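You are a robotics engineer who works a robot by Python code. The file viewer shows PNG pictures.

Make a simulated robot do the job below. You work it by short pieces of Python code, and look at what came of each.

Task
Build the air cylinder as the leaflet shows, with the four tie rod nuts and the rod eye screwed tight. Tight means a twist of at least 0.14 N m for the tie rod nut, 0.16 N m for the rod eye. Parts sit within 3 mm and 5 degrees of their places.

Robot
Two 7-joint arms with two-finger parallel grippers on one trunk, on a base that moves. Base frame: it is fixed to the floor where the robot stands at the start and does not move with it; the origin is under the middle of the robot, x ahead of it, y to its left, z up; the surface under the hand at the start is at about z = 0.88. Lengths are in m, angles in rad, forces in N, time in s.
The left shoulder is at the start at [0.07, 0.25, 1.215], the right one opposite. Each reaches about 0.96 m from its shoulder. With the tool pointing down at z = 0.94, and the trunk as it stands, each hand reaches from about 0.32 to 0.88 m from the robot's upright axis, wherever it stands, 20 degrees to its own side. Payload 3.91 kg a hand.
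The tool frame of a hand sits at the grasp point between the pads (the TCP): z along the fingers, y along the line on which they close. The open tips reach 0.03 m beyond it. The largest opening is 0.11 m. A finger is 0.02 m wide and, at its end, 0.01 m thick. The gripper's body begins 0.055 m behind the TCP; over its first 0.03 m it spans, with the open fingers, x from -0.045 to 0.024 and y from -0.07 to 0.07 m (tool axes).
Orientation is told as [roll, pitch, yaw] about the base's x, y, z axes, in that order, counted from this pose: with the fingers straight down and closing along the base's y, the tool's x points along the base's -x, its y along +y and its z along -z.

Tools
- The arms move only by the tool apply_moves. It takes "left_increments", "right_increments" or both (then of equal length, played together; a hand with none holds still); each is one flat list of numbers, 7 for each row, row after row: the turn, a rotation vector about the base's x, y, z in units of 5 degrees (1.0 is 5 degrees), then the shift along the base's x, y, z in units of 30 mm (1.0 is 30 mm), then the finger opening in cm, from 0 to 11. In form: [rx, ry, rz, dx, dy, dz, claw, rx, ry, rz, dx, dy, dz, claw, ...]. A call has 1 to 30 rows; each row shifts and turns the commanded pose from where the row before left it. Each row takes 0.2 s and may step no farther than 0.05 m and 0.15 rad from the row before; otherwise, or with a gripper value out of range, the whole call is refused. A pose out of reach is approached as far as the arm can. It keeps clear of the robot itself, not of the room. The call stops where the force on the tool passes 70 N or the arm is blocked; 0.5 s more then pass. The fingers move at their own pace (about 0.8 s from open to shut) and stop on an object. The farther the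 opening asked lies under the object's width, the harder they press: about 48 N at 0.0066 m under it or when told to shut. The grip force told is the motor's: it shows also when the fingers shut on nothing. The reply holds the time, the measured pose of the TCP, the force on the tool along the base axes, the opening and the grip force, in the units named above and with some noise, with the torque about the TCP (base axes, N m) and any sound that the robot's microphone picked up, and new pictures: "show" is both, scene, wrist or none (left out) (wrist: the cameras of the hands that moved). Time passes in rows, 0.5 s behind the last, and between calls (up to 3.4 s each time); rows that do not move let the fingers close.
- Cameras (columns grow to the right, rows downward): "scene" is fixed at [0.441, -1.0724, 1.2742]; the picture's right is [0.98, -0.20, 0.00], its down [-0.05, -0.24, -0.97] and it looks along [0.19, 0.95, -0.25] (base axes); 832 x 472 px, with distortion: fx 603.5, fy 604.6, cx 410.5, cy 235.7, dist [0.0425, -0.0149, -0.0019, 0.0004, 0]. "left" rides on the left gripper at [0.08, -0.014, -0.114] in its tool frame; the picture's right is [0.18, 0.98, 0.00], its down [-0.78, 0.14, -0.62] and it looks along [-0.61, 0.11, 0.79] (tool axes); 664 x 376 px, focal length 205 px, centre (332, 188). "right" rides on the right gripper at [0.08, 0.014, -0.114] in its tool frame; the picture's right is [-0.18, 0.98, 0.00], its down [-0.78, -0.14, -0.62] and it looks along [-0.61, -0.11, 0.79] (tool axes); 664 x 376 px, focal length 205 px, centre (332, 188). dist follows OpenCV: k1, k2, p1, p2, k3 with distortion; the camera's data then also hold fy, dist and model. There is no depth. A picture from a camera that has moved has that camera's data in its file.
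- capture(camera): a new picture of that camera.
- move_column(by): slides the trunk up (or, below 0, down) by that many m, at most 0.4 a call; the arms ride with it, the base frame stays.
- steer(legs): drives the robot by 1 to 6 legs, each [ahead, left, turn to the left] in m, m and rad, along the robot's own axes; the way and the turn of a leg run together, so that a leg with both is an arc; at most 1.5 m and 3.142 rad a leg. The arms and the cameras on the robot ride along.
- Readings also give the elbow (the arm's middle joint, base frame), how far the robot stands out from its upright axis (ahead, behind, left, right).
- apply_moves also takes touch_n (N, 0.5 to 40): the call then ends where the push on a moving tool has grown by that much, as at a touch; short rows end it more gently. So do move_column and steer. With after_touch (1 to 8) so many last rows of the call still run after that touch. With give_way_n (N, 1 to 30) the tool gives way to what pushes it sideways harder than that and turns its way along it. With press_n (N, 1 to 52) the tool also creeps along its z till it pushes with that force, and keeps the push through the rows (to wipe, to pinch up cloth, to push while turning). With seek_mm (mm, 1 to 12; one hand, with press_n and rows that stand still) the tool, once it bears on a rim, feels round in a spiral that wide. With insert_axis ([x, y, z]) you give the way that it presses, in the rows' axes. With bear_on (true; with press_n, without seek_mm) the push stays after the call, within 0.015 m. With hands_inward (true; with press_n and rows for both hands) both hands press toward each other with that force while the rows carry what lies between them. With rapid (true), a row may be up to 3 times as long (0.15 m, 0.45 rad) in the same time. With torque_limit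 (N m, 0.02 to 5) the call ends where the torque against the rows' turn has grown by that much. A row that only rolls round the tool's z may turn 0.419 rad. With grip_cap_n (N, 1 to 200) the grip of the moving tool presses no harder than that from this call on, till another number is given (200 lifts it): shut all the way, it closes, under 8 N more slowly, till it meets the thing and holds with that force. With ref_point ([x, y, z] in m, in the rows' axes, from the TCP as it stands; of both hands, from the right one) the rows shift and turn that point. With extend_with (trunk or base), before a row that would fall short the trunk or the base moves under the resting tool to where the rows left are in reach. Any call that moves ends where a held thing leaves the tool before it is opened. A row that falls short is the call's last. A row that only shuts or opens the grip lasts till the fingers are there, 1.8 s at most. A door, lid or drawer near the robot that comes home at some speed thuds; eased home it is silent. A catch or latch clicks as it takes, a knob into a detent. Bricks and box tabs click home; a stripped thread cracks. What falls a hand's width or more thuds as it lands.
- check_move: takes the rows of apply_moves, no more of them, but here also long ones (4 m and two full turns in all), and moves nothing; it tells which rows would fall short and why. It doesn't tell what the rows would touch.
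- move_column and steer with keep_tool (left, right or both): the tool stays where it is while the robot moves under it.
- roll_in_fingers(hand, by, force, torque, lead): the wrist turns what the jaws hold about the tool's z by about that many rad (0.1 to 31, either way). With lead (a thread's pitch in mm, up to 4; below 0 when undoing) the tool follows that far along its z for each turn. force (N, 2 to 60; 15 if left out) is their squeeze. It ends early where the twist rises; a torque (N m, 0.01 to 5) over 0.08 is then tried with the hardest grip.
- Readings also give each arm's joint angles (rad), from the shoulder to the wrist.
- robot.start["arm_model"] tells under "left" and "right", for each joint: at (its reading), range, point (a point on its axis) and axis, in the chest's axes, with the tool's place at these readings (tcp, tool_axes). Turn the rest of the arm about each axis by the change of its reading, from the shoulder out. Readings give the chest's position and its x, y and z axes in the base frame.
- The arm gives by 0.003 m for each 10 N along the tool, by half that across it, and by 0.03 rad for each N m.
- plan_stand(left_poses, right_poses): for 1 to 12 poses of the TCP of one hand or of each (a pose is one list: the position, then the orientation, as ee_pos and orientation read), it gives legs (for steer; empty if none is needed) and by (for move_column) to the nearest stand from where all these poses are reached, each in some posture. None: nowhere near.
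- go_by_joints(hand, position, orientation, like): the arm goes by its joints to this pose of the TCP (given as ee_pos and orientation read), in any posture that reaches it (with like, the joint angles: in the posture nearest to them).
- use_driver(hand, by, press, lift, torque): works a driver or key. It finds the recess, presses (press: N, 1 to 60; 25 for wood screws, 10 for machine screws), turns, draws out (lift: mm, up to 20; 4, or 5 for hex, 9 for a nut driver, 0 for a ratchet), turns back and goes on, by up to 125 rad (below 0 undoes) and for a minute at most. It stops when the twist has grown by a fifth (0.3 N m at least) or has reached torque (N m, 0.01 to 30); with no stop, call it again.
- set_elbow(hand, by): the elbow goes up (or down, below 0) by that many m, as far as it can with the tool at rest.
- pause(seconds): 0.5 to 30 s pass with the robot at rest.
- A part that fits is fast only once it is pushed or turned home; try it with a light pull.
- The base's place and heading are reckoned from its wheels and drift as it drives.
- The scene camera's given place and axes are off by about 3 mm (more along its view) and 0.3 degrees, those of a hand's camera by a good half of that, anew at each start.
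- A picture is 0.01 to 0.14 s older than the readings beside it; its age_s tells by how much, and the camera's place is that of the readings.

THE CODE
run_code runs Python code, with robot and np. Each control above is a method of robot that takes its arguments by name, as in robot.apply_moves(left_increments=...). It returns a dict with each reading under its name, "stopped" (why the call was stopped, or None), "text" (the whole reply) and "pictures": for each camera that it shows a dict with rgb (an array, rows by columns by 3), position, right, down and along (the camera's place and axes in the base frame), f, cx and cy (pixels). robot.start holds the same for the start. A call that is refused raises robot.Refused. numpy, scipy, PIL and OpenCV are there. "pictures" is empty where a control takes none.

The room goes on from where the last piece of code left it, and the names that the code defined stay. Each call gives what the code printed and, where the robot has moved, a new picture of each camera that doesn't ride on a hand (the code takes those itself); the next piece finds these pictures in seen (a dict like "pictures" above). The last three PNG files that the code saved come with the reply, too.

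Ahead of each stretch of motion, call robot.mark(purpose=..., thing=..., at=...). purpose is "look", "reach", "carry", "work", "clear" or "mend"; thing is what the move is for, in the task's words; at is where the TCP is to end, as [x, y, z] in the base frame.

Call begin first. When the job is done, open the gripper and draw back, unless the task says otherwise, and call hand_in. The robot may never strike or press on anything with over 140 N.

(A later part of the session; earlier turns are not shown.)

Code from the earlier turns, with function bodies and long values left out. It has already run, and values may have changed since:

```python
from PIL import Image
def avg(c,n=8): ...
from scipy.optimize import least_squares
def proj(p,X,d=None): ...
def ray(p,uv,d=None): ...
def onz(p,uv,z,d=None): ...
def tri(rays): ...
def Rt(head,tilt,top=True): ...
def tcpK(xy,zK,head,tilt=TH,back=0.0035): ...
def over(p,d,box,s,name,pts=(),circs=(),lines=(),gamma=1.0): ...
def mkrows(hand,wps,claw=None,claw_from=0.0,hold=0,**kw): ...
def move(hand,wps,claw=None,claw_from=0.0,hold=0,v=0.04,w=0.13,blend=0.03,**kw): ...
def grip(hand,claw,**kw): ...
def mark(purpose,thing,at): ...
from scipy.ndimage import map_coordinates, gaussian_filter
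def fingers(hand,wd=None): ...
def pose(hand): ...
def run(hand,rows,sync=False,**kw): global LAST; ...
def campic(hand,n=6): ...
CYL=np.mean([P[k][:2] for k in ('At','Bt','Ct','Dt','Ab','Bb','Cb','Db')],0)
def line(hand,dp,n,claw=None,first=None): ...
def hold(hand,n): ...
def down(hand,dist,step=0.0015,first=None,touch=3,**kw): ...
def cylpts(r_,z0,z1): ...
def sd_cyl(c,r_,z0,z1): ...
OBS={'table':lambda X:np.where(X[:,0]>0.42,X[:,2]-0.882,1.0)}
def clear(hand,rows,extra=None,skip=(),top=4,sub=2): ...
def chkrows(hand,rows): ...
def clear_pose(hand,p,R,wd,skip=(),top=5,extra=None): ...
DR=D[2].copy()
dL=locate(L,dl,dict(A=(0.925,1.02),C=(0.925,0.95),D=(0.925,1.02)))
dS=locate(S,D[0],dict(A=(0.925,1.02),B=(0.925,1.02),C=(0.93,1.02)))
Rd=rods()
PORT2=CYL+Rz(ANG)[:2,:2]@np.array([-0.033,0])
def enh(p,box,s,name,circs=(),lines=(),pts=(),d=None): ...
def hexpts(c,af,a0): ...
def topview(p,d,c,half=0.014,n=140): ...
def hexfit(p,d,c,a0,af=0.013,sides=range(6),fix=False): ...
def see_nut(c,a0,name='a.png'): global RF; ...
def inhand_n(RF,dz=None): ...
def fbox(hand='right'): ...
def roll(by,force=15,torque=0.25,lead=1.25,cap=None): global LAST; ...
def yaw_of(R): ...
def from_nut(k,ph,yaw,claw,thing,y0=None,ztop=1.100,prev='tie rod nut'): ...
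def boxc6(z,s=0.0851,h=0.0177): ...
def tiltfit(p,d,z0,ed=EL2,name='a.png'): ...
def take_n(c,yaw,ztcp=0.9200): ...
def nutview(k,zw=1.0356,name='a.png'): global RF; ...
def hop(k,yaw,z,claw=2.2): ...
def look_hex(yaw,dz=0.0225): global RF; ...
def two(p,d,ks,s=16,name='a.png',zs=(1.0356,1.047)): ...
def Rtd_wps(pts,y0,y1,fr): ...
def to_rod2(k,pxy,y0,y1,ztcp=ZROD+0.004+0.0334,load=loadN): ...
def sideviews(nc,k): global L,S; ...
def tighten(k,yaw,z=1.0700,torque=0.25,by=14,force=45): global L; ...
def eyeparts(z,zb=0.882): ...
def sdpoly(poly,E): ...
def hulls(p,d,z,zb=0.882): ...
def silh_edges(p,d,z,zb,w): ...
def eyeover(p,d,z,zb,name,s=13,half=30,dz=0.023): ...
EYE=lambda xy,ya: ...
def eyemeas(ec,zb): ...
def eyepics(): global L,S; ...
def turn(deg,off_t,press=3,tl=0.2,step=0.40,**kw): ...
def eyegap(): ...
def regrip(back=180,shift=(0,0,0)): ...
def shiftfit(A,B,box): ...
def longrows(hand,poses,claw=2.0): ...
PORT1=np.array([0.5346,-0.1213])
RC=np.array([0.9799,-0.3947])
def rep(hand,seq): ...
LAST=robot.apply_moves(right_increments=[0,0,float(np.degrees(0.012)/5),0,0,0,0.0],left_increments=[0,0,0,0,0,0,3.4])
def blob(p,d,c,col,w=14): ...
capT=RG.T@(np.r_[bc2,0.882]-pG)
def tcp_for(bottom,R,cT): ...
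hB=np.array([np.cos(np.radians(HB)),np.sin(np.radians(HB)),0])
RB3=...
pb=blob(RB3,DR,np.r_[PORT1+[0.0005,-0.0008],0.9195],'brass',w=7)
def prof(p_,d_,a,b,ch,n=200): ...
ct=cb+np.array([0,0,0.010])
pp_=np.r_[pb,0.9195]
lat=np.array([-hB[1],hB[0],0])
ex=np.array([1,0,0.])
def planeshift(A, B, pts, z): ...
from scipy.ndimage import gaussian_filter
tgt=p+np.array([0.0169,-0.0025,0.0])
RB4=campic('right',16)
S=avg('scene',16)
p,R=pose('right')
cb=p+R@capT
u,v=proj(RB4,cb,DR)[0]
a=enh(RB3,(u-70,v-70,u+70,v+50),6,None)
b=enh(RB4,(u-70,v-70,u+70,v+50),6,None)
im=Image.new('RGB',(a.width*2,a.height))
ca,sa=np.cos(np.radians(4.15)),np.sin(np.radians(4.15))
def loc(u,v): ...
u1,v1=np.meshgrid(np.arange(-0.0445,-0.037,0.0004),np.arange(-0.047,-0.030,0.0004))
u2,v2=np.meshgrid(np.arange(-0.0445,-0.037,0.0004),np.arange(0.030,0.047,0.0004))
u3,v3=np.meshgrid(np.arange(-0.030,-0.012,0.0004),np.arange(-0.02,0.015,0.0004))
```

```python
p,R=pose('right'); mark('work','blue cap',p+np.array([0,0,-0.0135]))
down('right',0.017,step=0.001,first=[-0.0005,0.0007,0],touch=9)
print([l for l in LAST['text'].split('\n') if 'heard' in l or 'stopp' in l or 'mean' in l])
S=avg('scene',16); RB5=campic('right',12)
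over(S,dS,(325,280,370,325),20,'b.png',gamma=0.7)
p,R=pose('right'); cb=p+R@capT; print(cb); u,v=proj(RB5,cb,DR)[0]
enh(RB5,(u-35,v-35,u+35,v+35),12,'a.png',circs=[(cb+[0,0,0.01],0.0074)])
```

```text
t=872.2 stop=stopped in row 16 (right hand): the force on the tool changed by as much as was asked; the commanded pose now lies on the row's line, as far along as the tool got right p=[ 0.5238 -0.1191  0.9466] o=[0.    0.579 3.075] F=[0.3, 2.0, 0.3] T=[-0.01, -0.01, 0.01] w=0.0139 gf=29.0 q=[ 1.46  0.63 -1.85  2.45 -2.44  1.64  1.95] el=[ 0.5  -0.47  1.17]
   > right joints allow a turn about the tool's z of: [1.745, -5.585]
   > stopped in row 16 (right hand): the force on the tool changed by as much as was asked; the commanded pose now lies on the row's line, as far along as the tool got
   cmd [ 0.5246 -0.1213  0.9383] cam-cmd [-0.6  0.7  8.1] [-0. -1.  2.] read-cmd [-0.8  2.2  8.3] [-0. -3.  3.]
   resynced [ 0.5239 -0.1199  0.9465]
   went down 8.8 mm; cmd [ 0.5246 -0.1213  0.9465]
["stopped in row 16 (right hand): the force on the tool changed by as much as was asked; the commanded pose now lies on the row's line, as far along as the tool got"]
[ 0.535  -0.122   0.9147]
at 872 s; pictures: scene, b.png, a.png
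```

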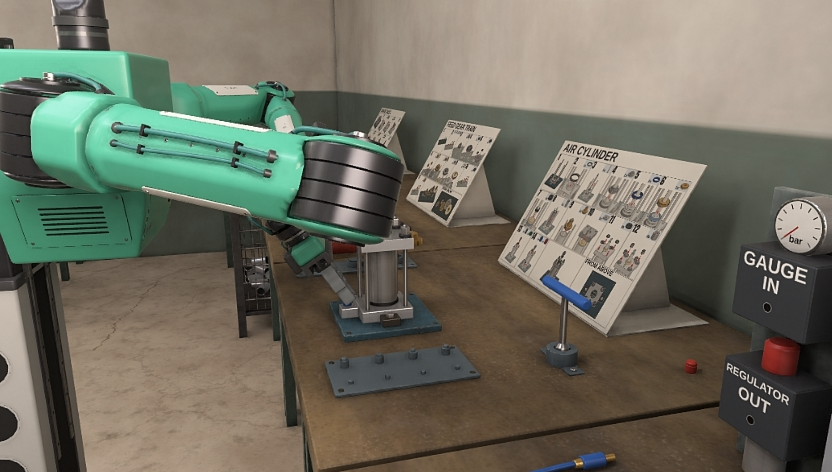

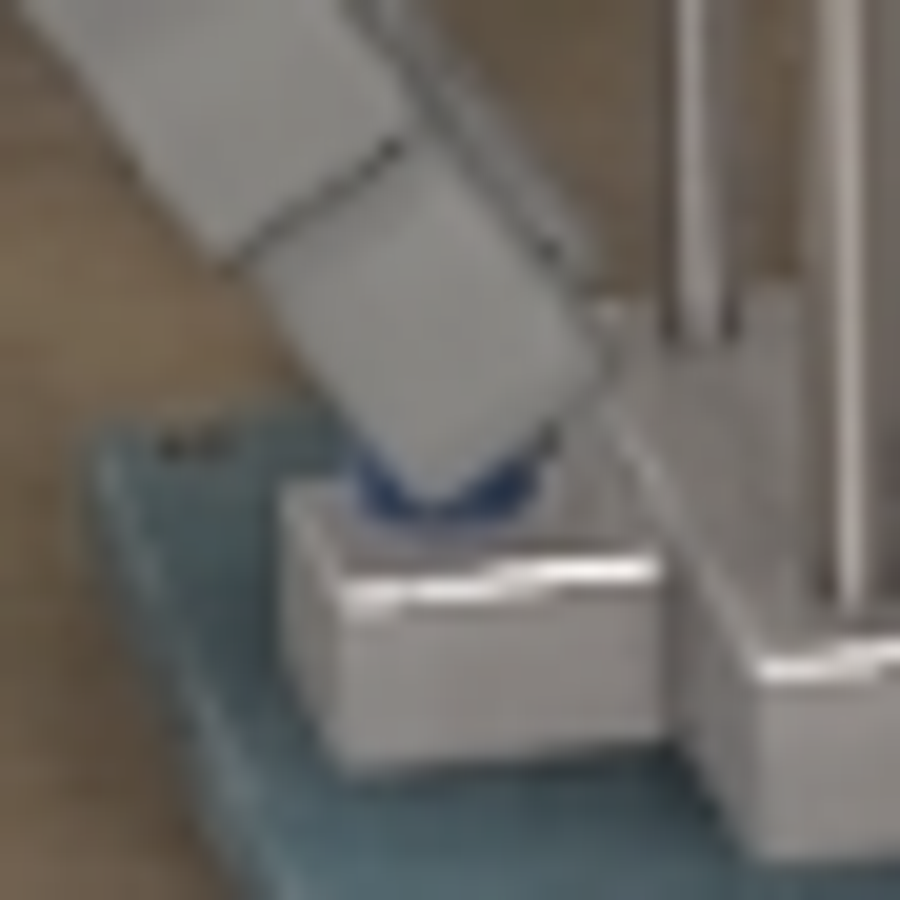

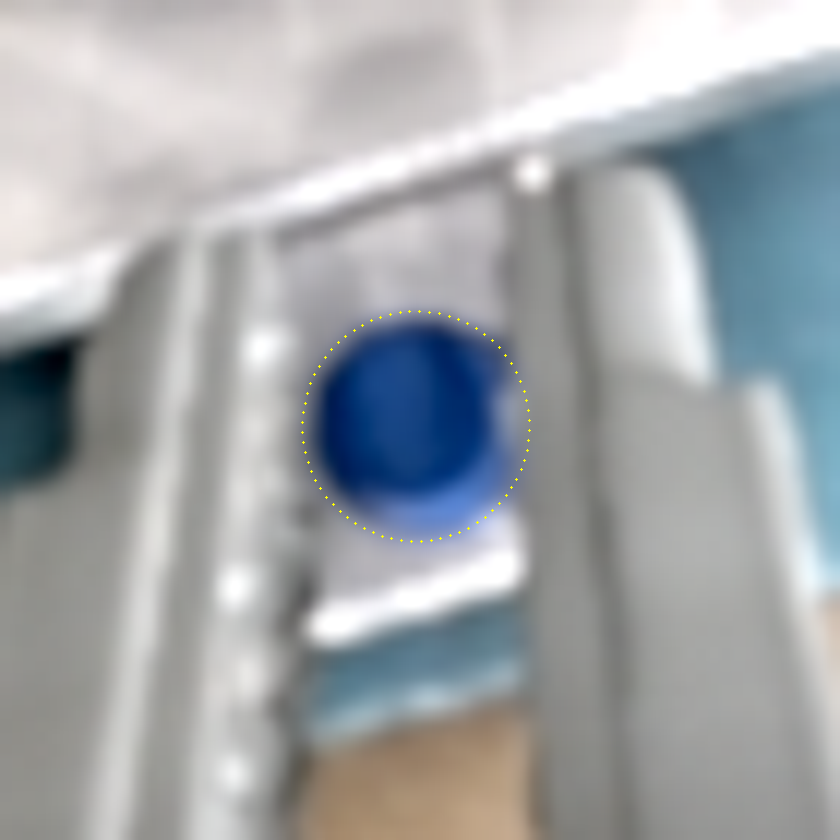

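```python
down('right',0.014,step=0.001,first=[-0.0002,0.0008,0],touch=20)
print([l for l in LAST['text'].split('\n') if 'heard' in l or 'stopp' in l or 'mean' in l])
S=avg('scene',16); RB5=campic('right',12)
over(S,dS,(325,280,370,325),20,'b.png',gamma=0.7)
p,R=pose('right'); cb=p+R@capT; print(cb); u,v=proj(RB5,cb,DR)[0]
enh(RB5,(u-35,v-35,u+35,v+35),12,'a.png',circs=[(cb+[0,0,0.01],0.0074)])
```

```text
t=874.9 stop=stopped in row 11 (right hand): the force on the tool changed by as much as was asked; the commanded pose now lies on the row's line, as far along as the tool got right p=[ 0.5238 -0.1203  0.9455] o=[0.005 0.584 3.076] F=[1.4, 0.9, 2.1] T=[0.05, -0.05, 0.05] w=0.0138 gf=28.7 q=[ 1.45  0.62 -1.85  2.44 -2.45  1.64  1.95] el=[ 0.5  -0.47  1.16]
   > right joints allow a turn about the tool's z of: [1.745, -5.585]
   > heard: snap
   > stopped in row 11 (right hand): the force on the tool changed by as much as was asked; the commanded pose now lies on the row's line, as far along as the tool got
   cmd [ 0.5244 -0.1205  0.9325] cam-cmd [-0.3  1.5 10.9] [-6. -6.  2.] read-cmd [-0.6  0.2 13. ] [-5. -8.  1.]
   resynced [ 0.524  -0.1196  0.9444]
   went down 2.0 mm; cmd [ 0.5244 -0.1205  0.9444]
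['heard: snap', "stopped in row 11 (right hand): the force on the tool changed by as much as was asked; the commanded pose now lies on the row's line, as far along as the tool got"]
[ 0.5348 -0.1212  0.9126]
at 875 s; pictures: scene, b.png, a.png
```

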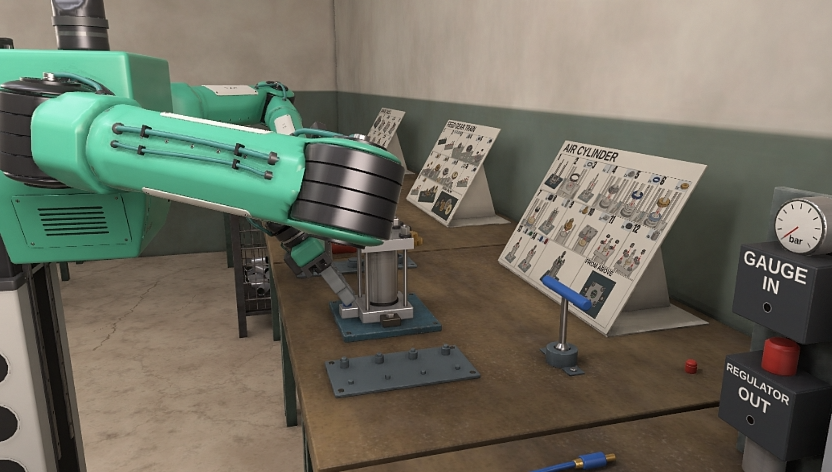

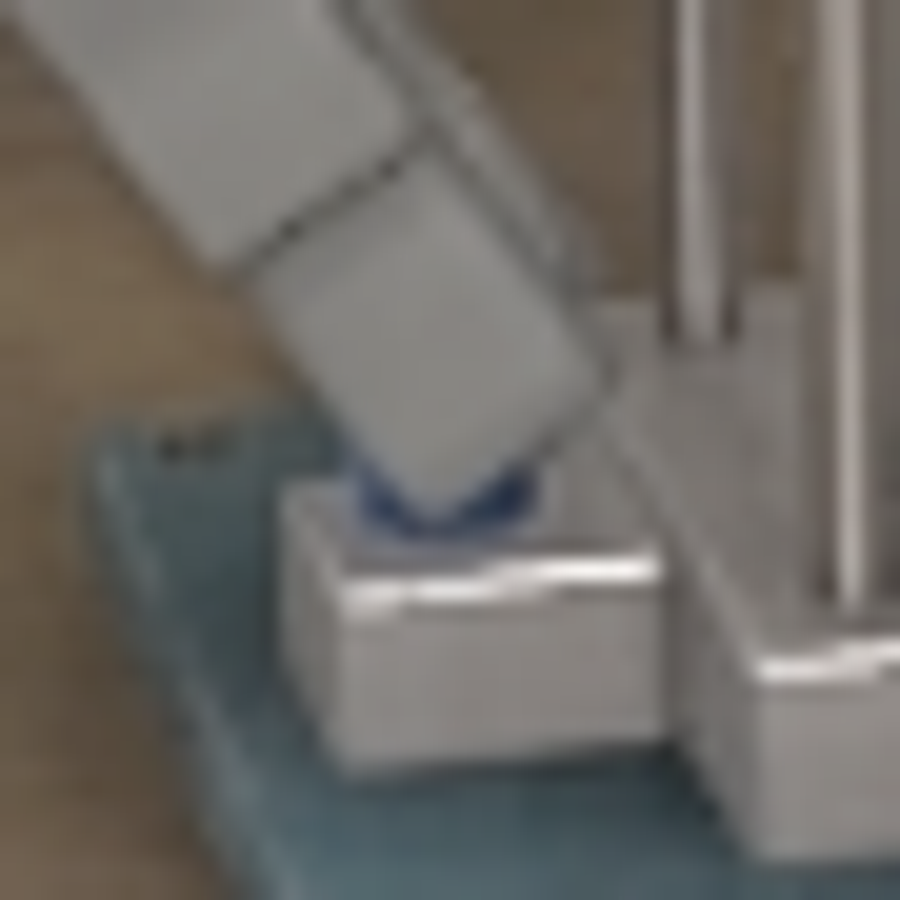

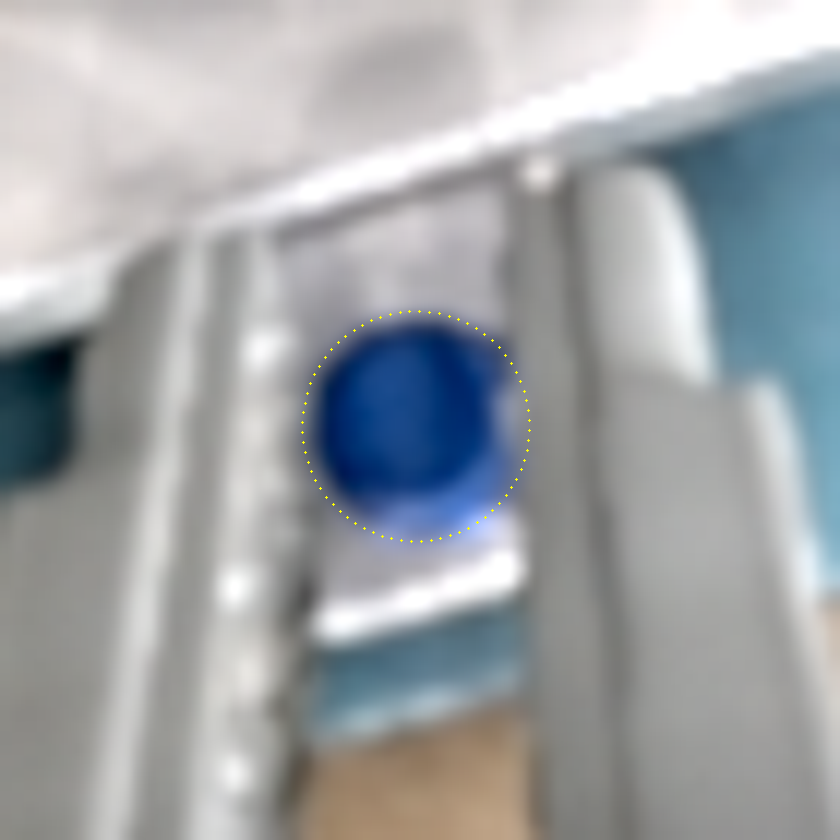

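```python
run('right',np.concatenate([line('right',[0,0,0.0026],2),hold('right',2)]))
print([l for l in LAST['text'].split('\n') if 'heard' in l or 'stopp' in l or 'mean' in l])
```

```text
t=875.8 stop=None right p=[ 0.5241 -0.1204  0.9457] o=[0.002 0.575 3.079] F=[0.0, 3.3, -6.6] T=[0.1, 0.03, 0.05] w=0.0138 gf=28.5 q=[ 1.45  0.63 -1.84  2.44 -2.44  1.64  1.94] el=[ 0.5  -0.47  1.16]
   > right joints allow a turn about the tool's z of: [1.571, -5.585]
   cmd [ 0.5244 -0.1205  0.947 ] cam-cmd [ 1.2  1.5 -1.7] [-3.  5.  4.] read-cmd [-0.3  0.1 -1.3] [-2.  1.  6.]
['left_mean force: [0.22, 0.34, -0.14]', 'right_mean force: [0.83, 2.59, -6.86]']
at 876 s; pictures: scene
```

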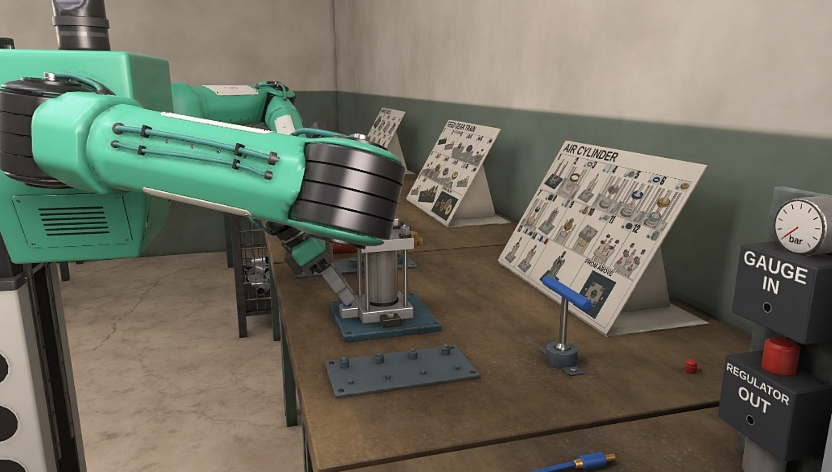

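```python
L=campic('left',12); S=avg('scene',12)
over(L,dL,(150,0,450,170),3.6,'a.png',gamma=0.8)
TR=30.0
pC,RC_=tcpK(RC,0.8835,-12,TR,-0.002); hovC=pC+np.array([0,0,0.03])
p0,R0_=pose('right')
wps=[(p0+np.array([-0.008,0,0.020]),Rt(-6,31)),(np.array([0.518,-0.16,0.972]),Rt(-11,27)),(np.array([0.522,-0.235,0.985]),Rt(-14,25)),(np.array([0.66,-0.34,1.06]),Rt(-14,26)),(np.array([0.90,-0.385,1.07]),RC_),(hovC+np.array([-0.003,0,0.04]),RC_),(hovC,RC_)]
OBS['bcap']=sd_cyl(PORT1,0.0075,0.911,0.928)
rows3=mkrows('right',wps,claw=3.0,v=0.035,w=0.1,blend=0.03)
clear('right',rows3,skip=('table',),top=10); chkrows('right',rows3)
```

```text
clearance: [(('tip', 'bcap'), np.float64(6.1), 1), (('tip', 'tieC'), np.float64(11.1), 0), (('tip', 'portblock'), np.float64(12.8), 0), (('tip', 'tieA'), np.float64(15.2), 2), (('palm', 'washA'), np.float64(17.6), 4), (('palm', 'nutA'), np.float64(18.0), 4), (('palm', 'frontcap'), np.float64(19.5), 4), (('tip', 'rearcap'), np.float64(19.8), 0), (('finger', 'tieC'), np.float64(21.0), 0), (('palm', 'tieA'), np.float64(21.8), 4)] of 23
every row is in reach
at 876 s; pictures: scene, a.png
```

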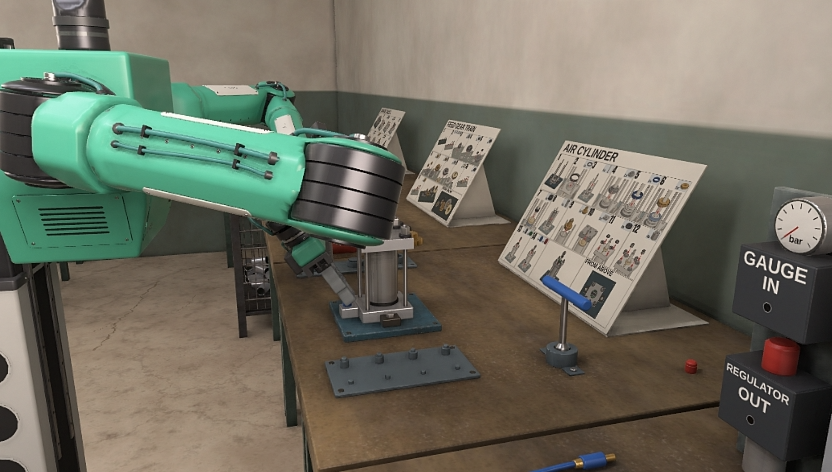

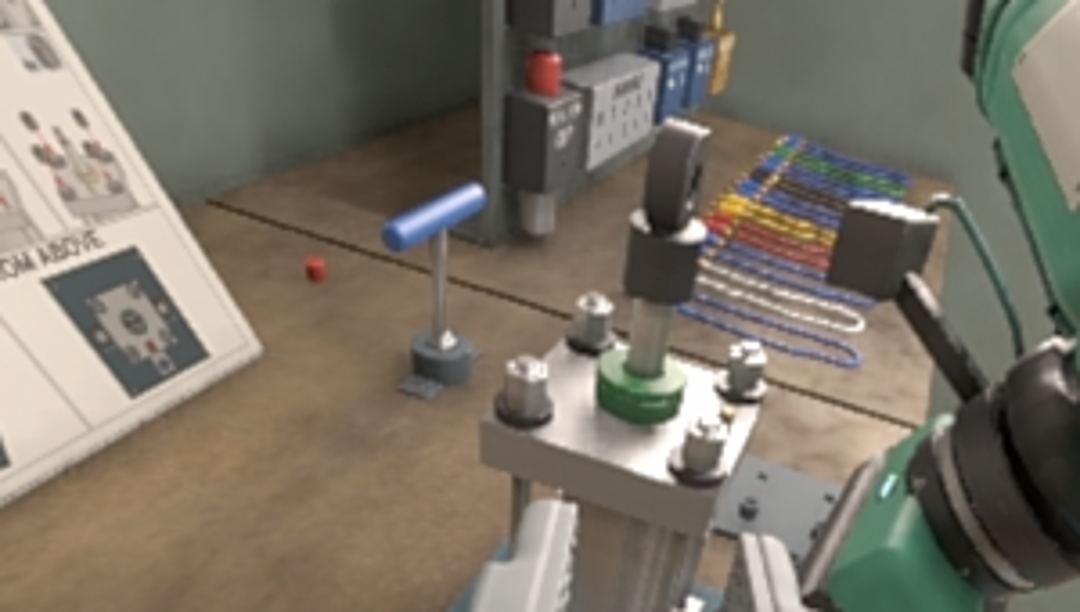

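```python
knob=tri([ray(L,(301.4,20),dL),ray(S,(780,357),dS)]); foot=onz(L,(286.1,68),0.882,dL); print('knob',knob,'foot',foot)
print('red cap',tri([ray(L,(150+316/3.6,268/3.6),dL),ray(S,(691,366.5),dS)]))
OBS['panel']=lambda X:np.linalg.norm(np.maximum(np.maximum(np.array([knob[0]-0.06,-1.2,0.88])-X,X-np.array([foot[0]+0.25,max(foot[1],knob[1]+0.04)+0.02,1.25])),0),axis=1)
clear('right',rows3,skip=[k for k in OBS if k!='panel'],top=3)
```

```text
knob [ 0.8948 -0.6186  1.0202] foot [ 0.9265 -0.5789  0.882 ]
red cap [ 0.9803 -0.3935  0.8909]
clearance: [(('palm', 'panel'), np.float64(98.5), 21), (('cam', 'panel'), np.float64(121.8), 21), (('finger', 'panel'), np.float64(131.0), 21)] of 23
at 876 s; pictures: none, as the robot has not moved
```

```python
mark('clear','blue cap',wps[0][0])
run('right',np.array([[0,0,0,0,0,-0.0016/0.03,0.0],[0,0,0,0,0,0,3.0]]))
print('opening',LAST['right_grip_width'])
if LAST['right_grip_width']>0.026:
    mark('reach','red cap',pC)
    rows3=mkrows('right',wps,claw=3.0,v=0.033,w=0.1,blend=0.03)
    clear('right',rows3,skip=('table',),top=4)
    t=robot.check_move(right_increments=[float(x) for x in rows3.ravel()])['text']; print(t)
    if 'every row' in t:
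        run('right',rows3)
        RR0=campic('right',12); S=avg('scene',12)
        u,v=proj(RR0,np.r_[RC,0.89],DR)[0]
        enh(RR0,(u-40,v-40,u+40,v+40),11,'a.png',circs=[(np.r_[RC,0.892],0.0074)],lines=fingers('right'))
        over(S,dS,(650,300,725,385),10,'b.png',circs=[(np.r_[RC,0.8955],0.0075),(np.r_[RC,0.882],0.0075)],lines=fingers('right'),gamma=0.7)
        over(S,dS,(325,280,370,325),20,'c.png',gamma=0.7)
        rc=blob(RR0,DR,np.r_[RC,0.892],'red')
```

```text
t=876.5 stop=None right p=[ 0.5236 -0.1202  0.947 ] o=[0.006 0.578 3.074] F=[0.1, 0.4, 0.3] T=[0.01, 0.01, -0.05] w=0.0295 gf=0.1 q=[ 1.45  0.63 -1.84  2.44 -2.44  1.64  1.94] el=[ 0.5  -0.47  1.16]
   > right joints allow a turn about the tool's z of: [1.745, -5.585]
   cmd [ 0.5244 -0.1205  0.9454] cam-cmd [ 0.2  0.7 -1.3] [-3. -0. -0.] read-cmd [-0.8  0.3  1.6] [-5. -2. -1.]
opening 0.0295
clearance: [(('tip', 'bcap'), np.float64(5.6), 1), (('tip', 'tieC'), np.float64(11.0), 0), (('tip', 'portblock'), np.float64(11.0), 0), (('tip', 'tieA'), np.float64(15.8), 2)] of 24
every row is in reach
t=881.8 stop=None right p=[ 0.9723 -0.3937  0.9434] o=[0.002 0.521 2.927] F=[0.3, 0.2, -0.9] T=[-0.02, -0.02, 0.02] w=0.0295 gf=0.0 q=[ 1.45  0.56 -1.62  0.81 -1.85  0.96  0.58] el=[ 0.52 -0.44  1.17]
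   > right joints allow a turn about the tool's z of: [2.443, -3.491]
   cmd [ 0.9717 -0.393   0.9445] cam-cmd [-1.1  0.2 -1.4] [ 0.  2. -5.] read-cmd [ 0.6 -0.7 -1.1] [-1.  3. -6.]
red centre [ 0.9807 -0.3939] dia 14.36 res 0.14
at 882 s; pictures: scene, a.png, b.png, c.png
```

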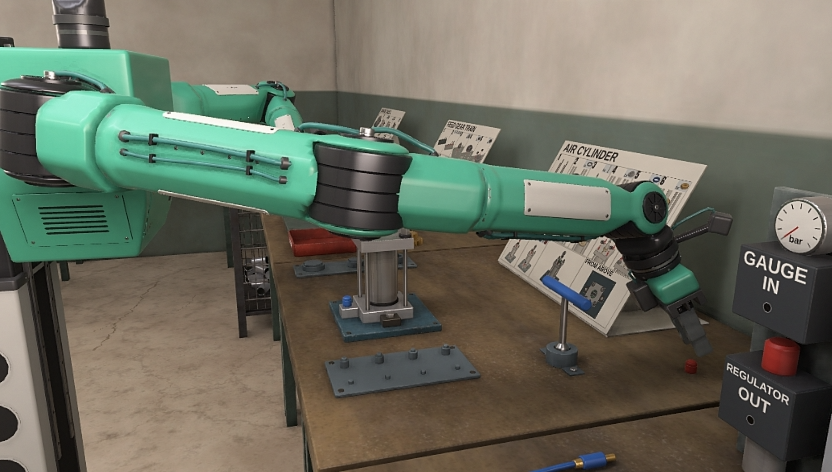

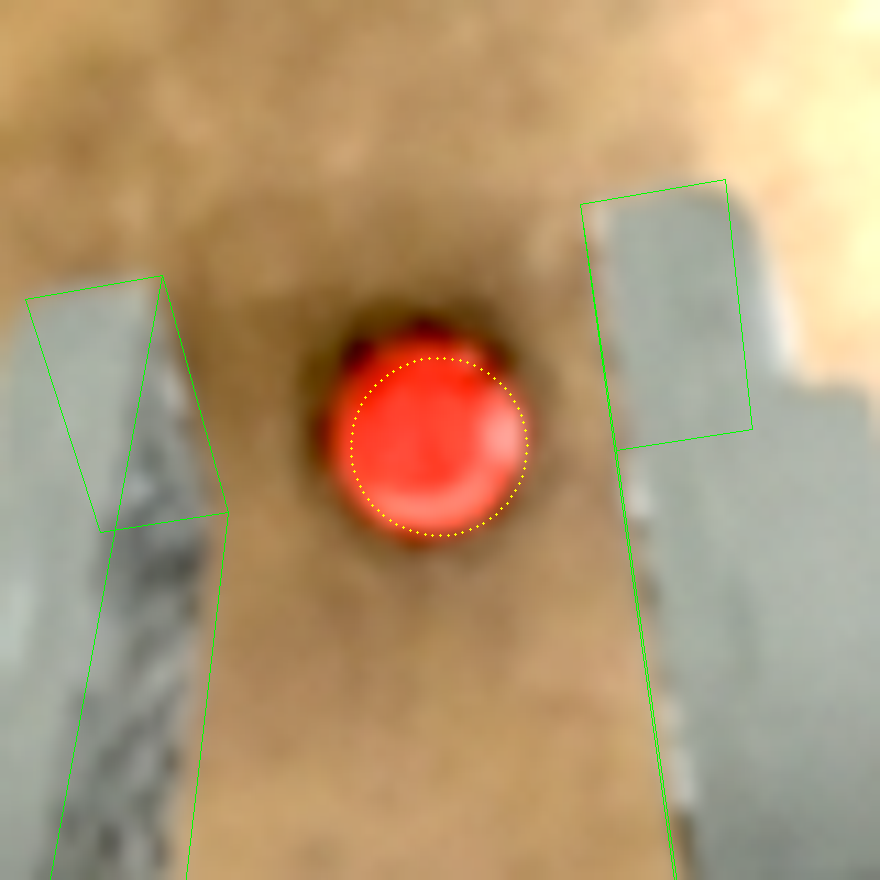

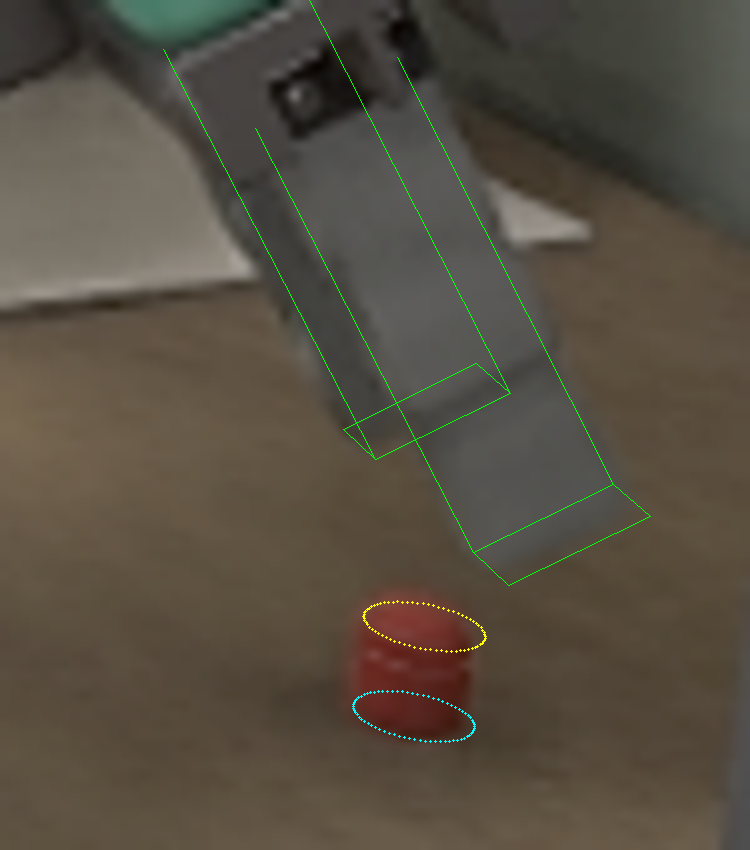

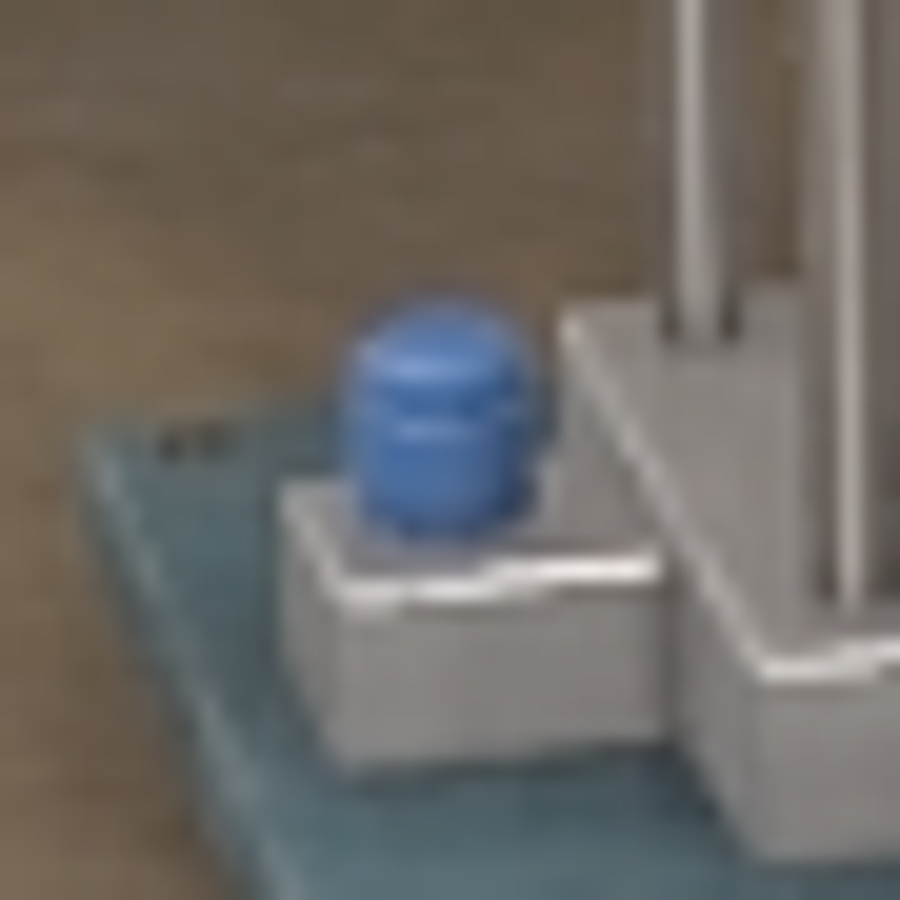

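```python
pC2,_=tcpK(rc,0.8848,-12,TR,-0.0035); mark('reach','red cap',pC2)
p0,_=pose('right')
run('right',mkrows('right',[(np.r_[pC2[:2],p0[2]-0.008],None),(pC2+np.array([0,0,0.004]),None)],v=0.012,blend=0.004))
down('right',0.004,step=0.002,touch=3)
RR1=campic('right',8); rc1=blob(RR1,DR,np.r_[rc,0.892],'red'); p,R=pose('right'); c_=R.T@(np.r_[rc1,0.882]-p); print('cap bottom in tool before grip',c_)
if abs(c_[1])<0.002 and not LAST['stopped']:
    grip('right',0.0,grip_cap_n=32)
RR2=campic('right',12); pG,RG=pose('right'); S=avg('scene',12)
rc2=blob(RR2,DR,np.r_[rc1,0.892],'red'); capT=RG.T@(np.r_[rc2,0.882]-pG); print('cap bottom in tool',capT)
u,v=proj(RR2,np.r_[rc2,0.89],DR)[0]
over(RR2,DR,(u-25,v-25,u+25,v+25),16,'a.png',circs=[(np.r_[rc2,0.892],0.0074)],gamma=0.7)
over(S,dS,(660,325,720,385),14,'b.png',gamma=0.6)
```

```text
t=883.8 stop=None right p=[ 0.9713 -0.391   0.9196] o=[0.001 0.522 2.929] F=[-0.6, -0.6, 0.4] T=[-0.02, -0.03, -0.01] w=0.0295 gf=0.1 q=[ 1.42  0.55 -1.63  0.8  -1.86  0.92  0.58] el=[ 0.52 -0.44  1.15]
   > right joints allow a turn about the tool's z of: [2.443, -3.491]
   cmd [ 0.9711 -0.3919  0.9198] cam-cmd [-0.4  1.3 -0.4] [ 0.  3. -5.] read-cmd [ 0.2  0.9 -0.2] [-1.  2. -4.]
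t=884.7 stop=None right p=[ 0.9706 -0.3914  0.916 ] o=[0.001 0.522 2.929] F=[0.6, -1.5, 0.9] T=[0.01, 0.0, 0.01] w=0.0295 gf=0.0 q=[ 1.41  0.55 -1.62  0.79 -1.86  0.92  0.58] el=[ 0.51 -0.44  1.16]
   > right joints allow a turn about the tool's z of: [2.443, -3.491]
   cmd [ 0.9711 -0.3919  0.9158] cam-cmd [ 0.   1.6 -0.1] [-2.  4. -5.] read-cmd [-0.5  0.5  0.2] [-1.  2. -4.]
   went down 4.0 mm; cmd [ 0.9711 -0.3919  0.9158]
red centre [ 0.9814 -0.3954] dia 14.1 res 0.28
cap bottom in tool before grip [-0.0076  0.0013  0.0346]
t=885.8 stop=None right p=[ 0.9705 -0.3919  0.9162] o=[0.002 0.523 2.937] F=[0.8, 0.7, 1.4] T=[-0.05, -0.04, -0.01] w=0.0136 gf=28.4 q=[ 1.41  0.55 -1.62  0.79 -1.86  0.92  0.57] el=[ 0.52 -0.44  1.15]
   > right joints allow a turn about the tool's z of: [2.443, -3.491]
   cmd [ 0.9711 -0.3919  0.9158] cam-cmd [-0.1  1.1  0.1] [-1.  2.  1.] read-cmd [-0.6 -0.   0.4] [-2.  1.  4.]
red centre [ 0.9816 -0.3943] dia 14.27 res 0.58
cap bottom in tool [-0.0076  0.0002  0.0346]
at 886 s; pictures: scene, a.png, b.png
```

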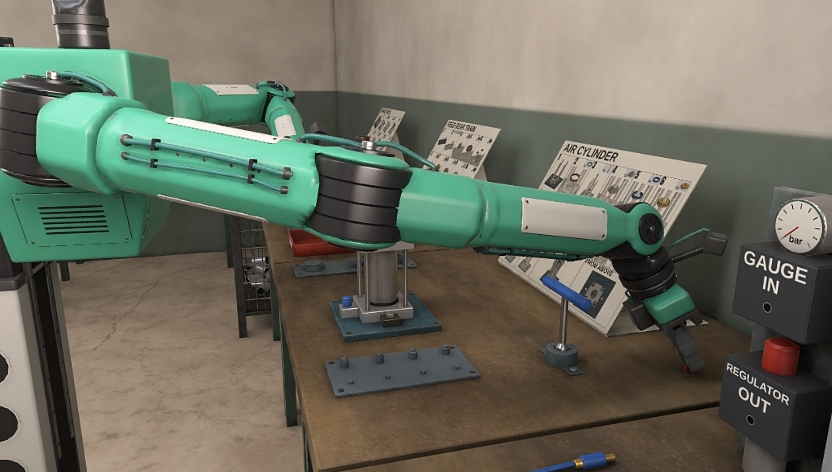

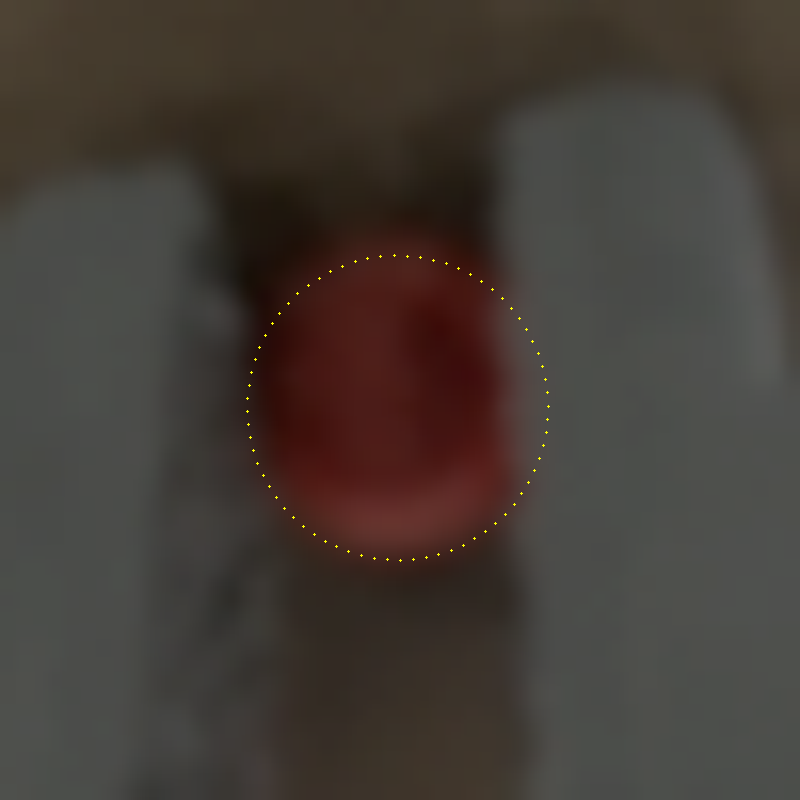

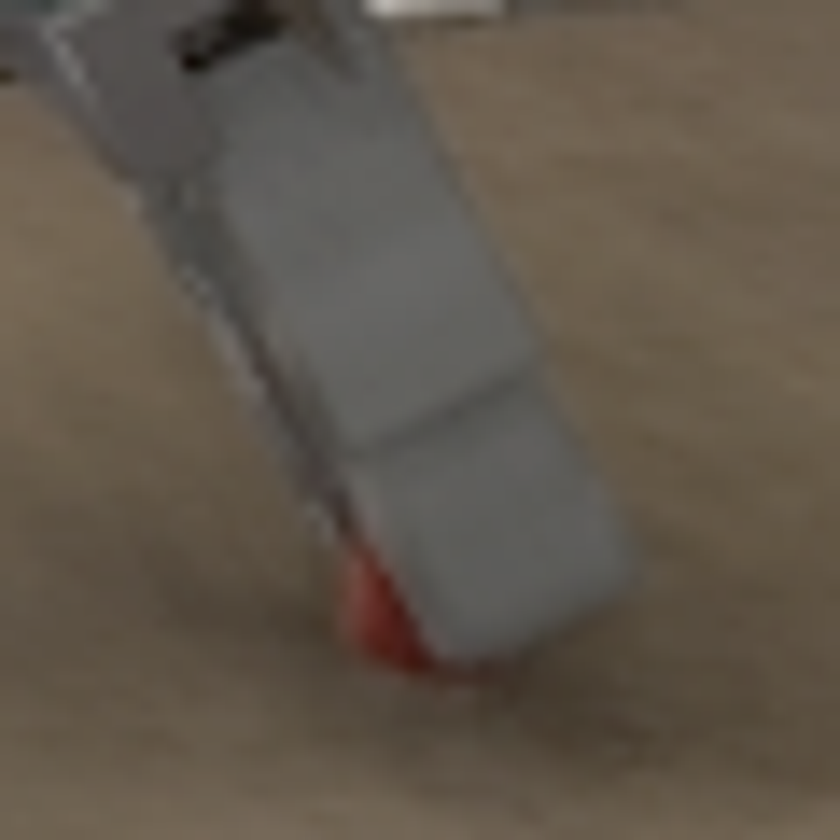

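```python
HD2=4.15; hD=np.array([np.cos(np.radians(HD2)),np.sin(np.radians(HD2)),0]); RD_=Rt(HD2,TR)
preD=tcp_for(np.r_[PORT2,1.0465]-hD*0.016,RD_,capT); print(preD)
load=capT+(cylpts(0.0075,0,0.014)@RG)
wps=[(pG+np.array([-0.003,0,0.06]),RG),(np.array([0.90,-0.385,1.085]),RG),(np.array([0.70,-0.30,1.115]),Rt(-12,TR)),(np.array([0.555,-0.195,1.112]),Rt(-10,TR-3)),(preD+np.array([0,-0.008,0.018]),Rt(0,TR)),(preD,RD_)]
rows4=mkrows('right',wps,v=0.033,w=0.1,blend=0.03)
clear('right',rows4,extra=load,skip=('table',),top=8); chkrows('right',rows4)
print(clear_pose('right',tcp_for(np.r_[PORT2,1.0316],RD_,capT),RD_,0.0136,skip=('table',),top=6))
print(clear_pose('right',tcp_for(np.r_[PORT2,1.0316],RD_,capT),RD_,0.019,skip=('table',),top=6))
```

```text
[ 0.5349 -0.1211  1.0803]
clearance: [(('load', 'port2'), np.float64(7.8), 22), (('tip', 'nutC'), np.float64(12.2), 22), (('tip', 'nutA'), np.float64(12.5), 22), (('tip', 'tieC'), np.float64(13.3), 22), (('tip', 'tieA'), np.float64(13.6), 22), (('load', 'frontcap'), np.float64(14.8), 22), (('load', 'nutA'), np.float64(17.1), 21), (('tip', 'port2'), np.float64(17.2), 22)] of 23
every row is in reach
[(2.7, 'tip', 'frontcap'), (3.9, 'tip', 'washC'), (4.2, 'tip', 'washA'), (4.6, 'tip', 'port2'), (4.7, 'tip', 'wiper'), (6.1, 'tip', 'nutC')]
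[(1.3, 'tip', 'washC'), (1.7, 'tip', 'washA'), (2.7, 'tip', 'frontcap'), (3.4, 'tip', 'nutC'), (3.7, 'tip', 'nutA'), (5.8, 'tip', 'wiper')]
at 886 s; pictures: scene
```

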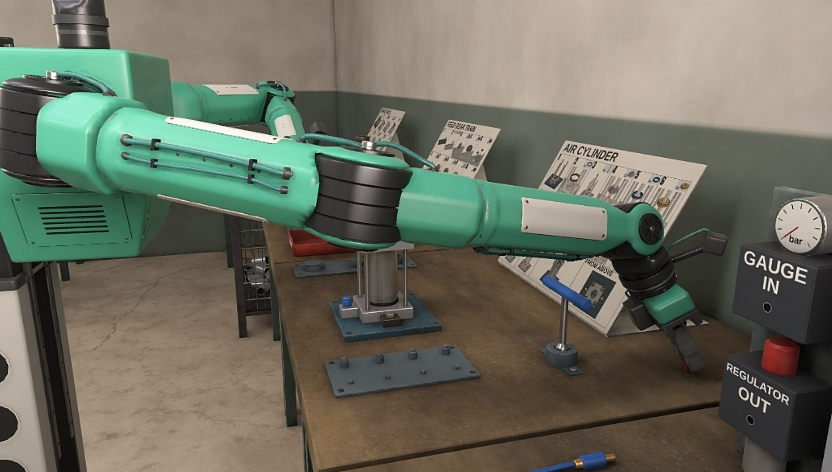

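```python
mark('carry','red cap',tcp_for(np.r_[PORT2,1.0316],RD_,capT))
run('right',rows4)
RR3=campic('right',16); S=avg('scene',16); L=campic('left',12)
p,R=pose('right'); cb=p+R@capT; ct=cb+np.array([0,0,0.010])
u,v=proj(RR3,(ct+np.r_[PORT2,1.040])/2,DR)[0]
enh(RR3,(u-55,v-50,u+55,v+30),9,'a.png',circs=[(ct,0.0074),(np.r_[PORT2,1.0395],0.003)])
over(S,dS,(335,195,395,250),15,'b.png',circs=[(cb,0.0074),(np.r_[PORT2,1.0395],0.003)],gamma=0.7)
u,v=proj(L,np.r_[PORT2,1.047],dL)[0]
over(L,dL,(u-30,v-25,u+30,v+25),15,'c.png',circs=[(cb,0.0074),(np.r_[PORT2,1.0395],0.003)],gamma=0.8)
pb=blob(RR3,DR,np.r_[PORT2,1.0392],'brass',w=7); print('cap axis',cb)
for ch in ('red','gr'): print(ch,np.round(prof(RR3,DR,ct-hD*0.012,ct+hD*0.012,ch,25)))
```

```text
t=891.6 stop=None right p=[ 0.5347 -0.1228  1.0809] o=[ 0.014  0.524 -3.063] F=[-0.2, 0.1, 0.2] T=[-0.01, 0.0, 0.04] w=0.0136 gf=28.7 q=[ 1.76  0.7  -1.62  2.46 -1.95  1.57  1.69] el=[ 0.48 -0.49  1.27]
   > right joints allow a turn about the tool's z of: [1.571, -4.887]
   cmd [ 0.5349 -0.1211  1.0803] cam-cmd [ 1.2  1.7 -0.3] [-10.   0.  -0.] read-cmd [-0.2 -1.7  0.6] [-12.  -1.  -1.]
brass centre [ 0.5606 -0.1202] dia 5.0 res 0.11
cap axis [ 0.5457 -0.1205  1.0465]
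red [-10.  -3.  -1.  -0.   1.   7.  21.  33.  36.  34.  33.  33.  34.  35.  36.  36.  37.  39.  39.  31.  17.   6.   5.  13.  23.]
gr [109. 147. 131. 120. 120. 102.  52.  24.  18.  16.  16.  15.  15.  17.  18.  18.  17.  18.  23.  32.  51.  64.  69.  67.  66.]
at 892 s; pictures: scene, a.png, b.png, c.png
```

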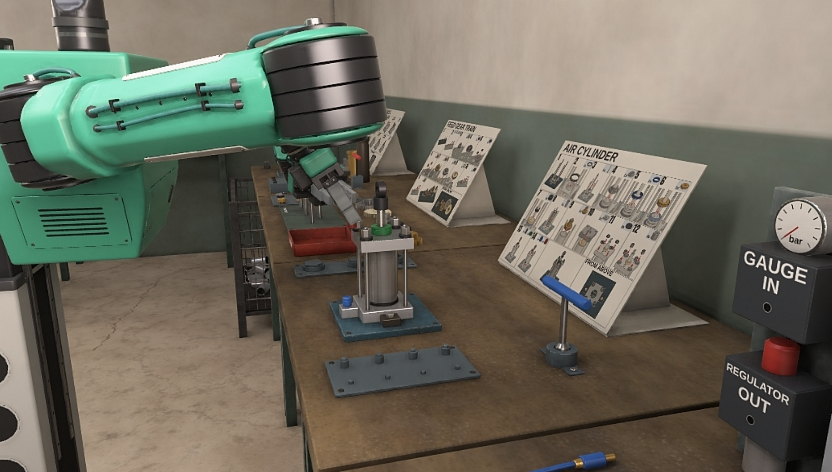

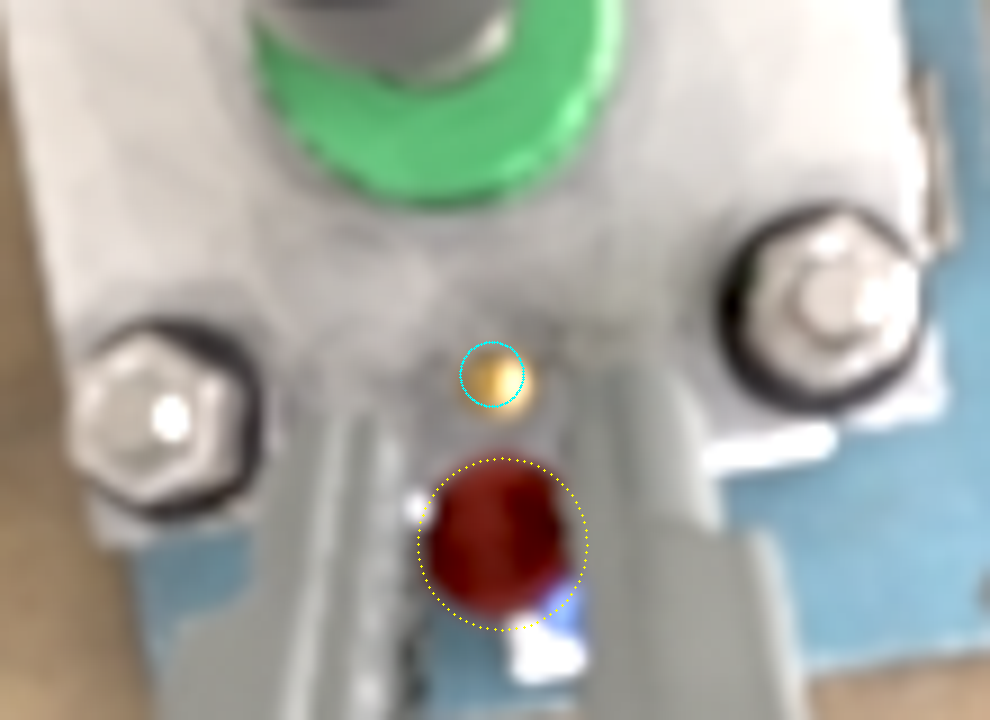

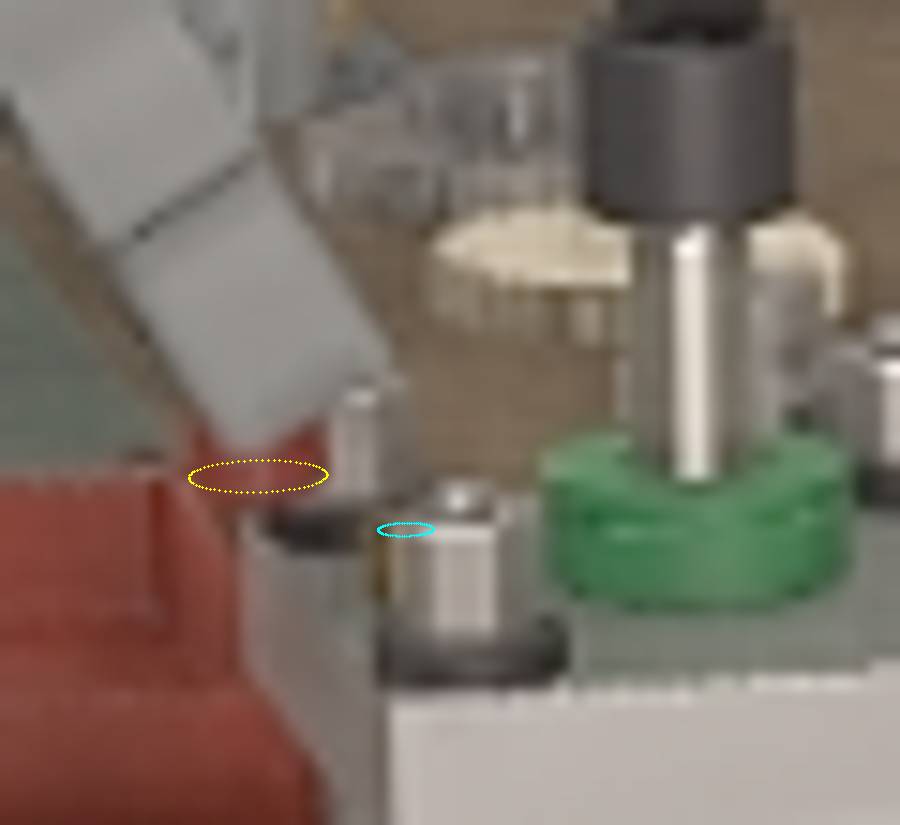

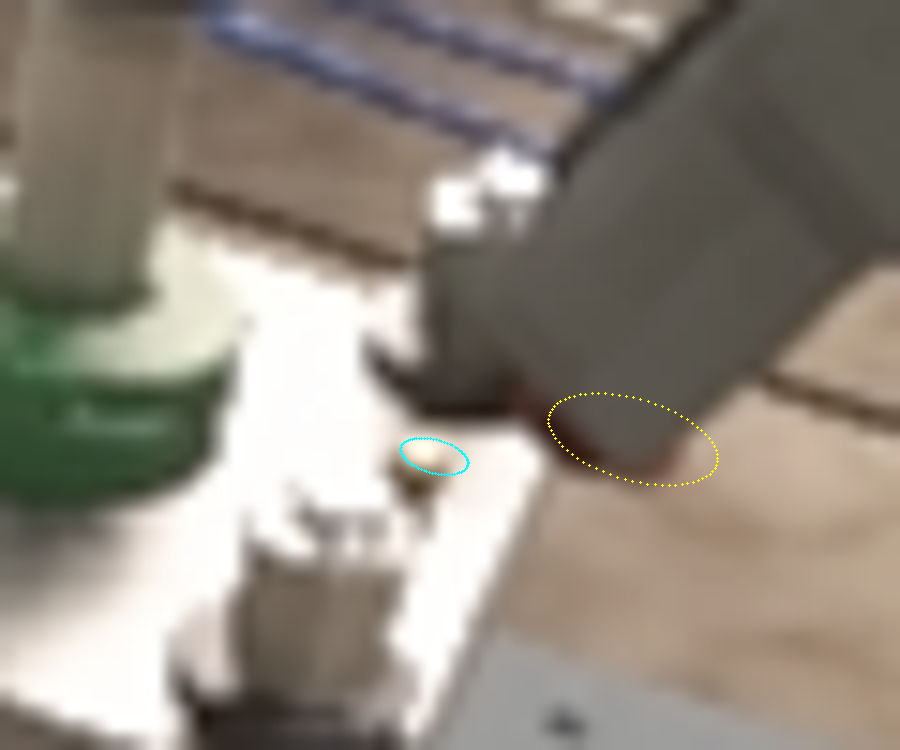

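```python
p,R=pose('right'); tgt=p+np.array([0.0140,0.0002,0.0])
move('right',[(tgt,None)],v=0.008)
RR4=campic('right',16); L=campic('left',12)
def ring(c,r0,r1):
    a,r_=np.meshgrid(np.linspace(0,2*np.pi,90),np.linspace(r0,r1,10)); return np.c_[c[0]+(r_*np.cos(a)).ravel(),c[1]+(r_*np.sin(a)).ravel()]
for nm in 'AC':
    pts=ring(Rd[nm],0.0075,0.011); lt=(pts-CYL)@np.array([-sa,ca]); pts=pts[abs(lt)>0.027]
    print(nm,planeshift(RR3,RR4,pts,1.034))
p,R=pose('right'); cb=p+R@capT; ct=cb+np.array([0,0,0.010]); u,v=proj(RR4,ct,DR)[0]
enh(RR4,(u-55,v-50,u+55,v+30),9,'a.png',circs=[(ct,0.0074),(np.r_[Rd['A'][:2],1.035],0.009),(np.r_[Rd['C'][:2],1.035],0.009)])
u,v=proj(L,np.r_[PORT2,1.047],dL)[0]
over(L,dL,(u-30,v-25,u+30,v+25),15,'c.png',gamma=0.8)
```

```text
t=892.7 stop=None right p=[ 0.5481 -0.1213  1.0799] o=[ 0.013  0.523 -3.064] F=[-0.9, 0.2, -0.3] T=[-0.04, 0.0, -0.05] w=0.0136 gf=28.6 q=[ 1.75  0.71 -1.62  2.42 -1.95  1.56  1.65] el=[ 0.48 -0.49  1.27]
   > right joints allow a turn about the tool's z of: [1.396, -4.887]
   cmd [ 0.5489 -0.1209  1.0803] cam-cmd [ 0.4  0.4 -1.4] [-10.   2.   0.] read-cmd [-0.8 -0.4 -0.4] [-11.  -0.  -1.]
A (array([ 0.4443, -0.1011]), np.float64(0.15884557100833696))
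C (array([ 1.0556, -0.4409]), np.float64(0.12215019966687501))
at 893 s; pictures: scene, a.png, c.png
```

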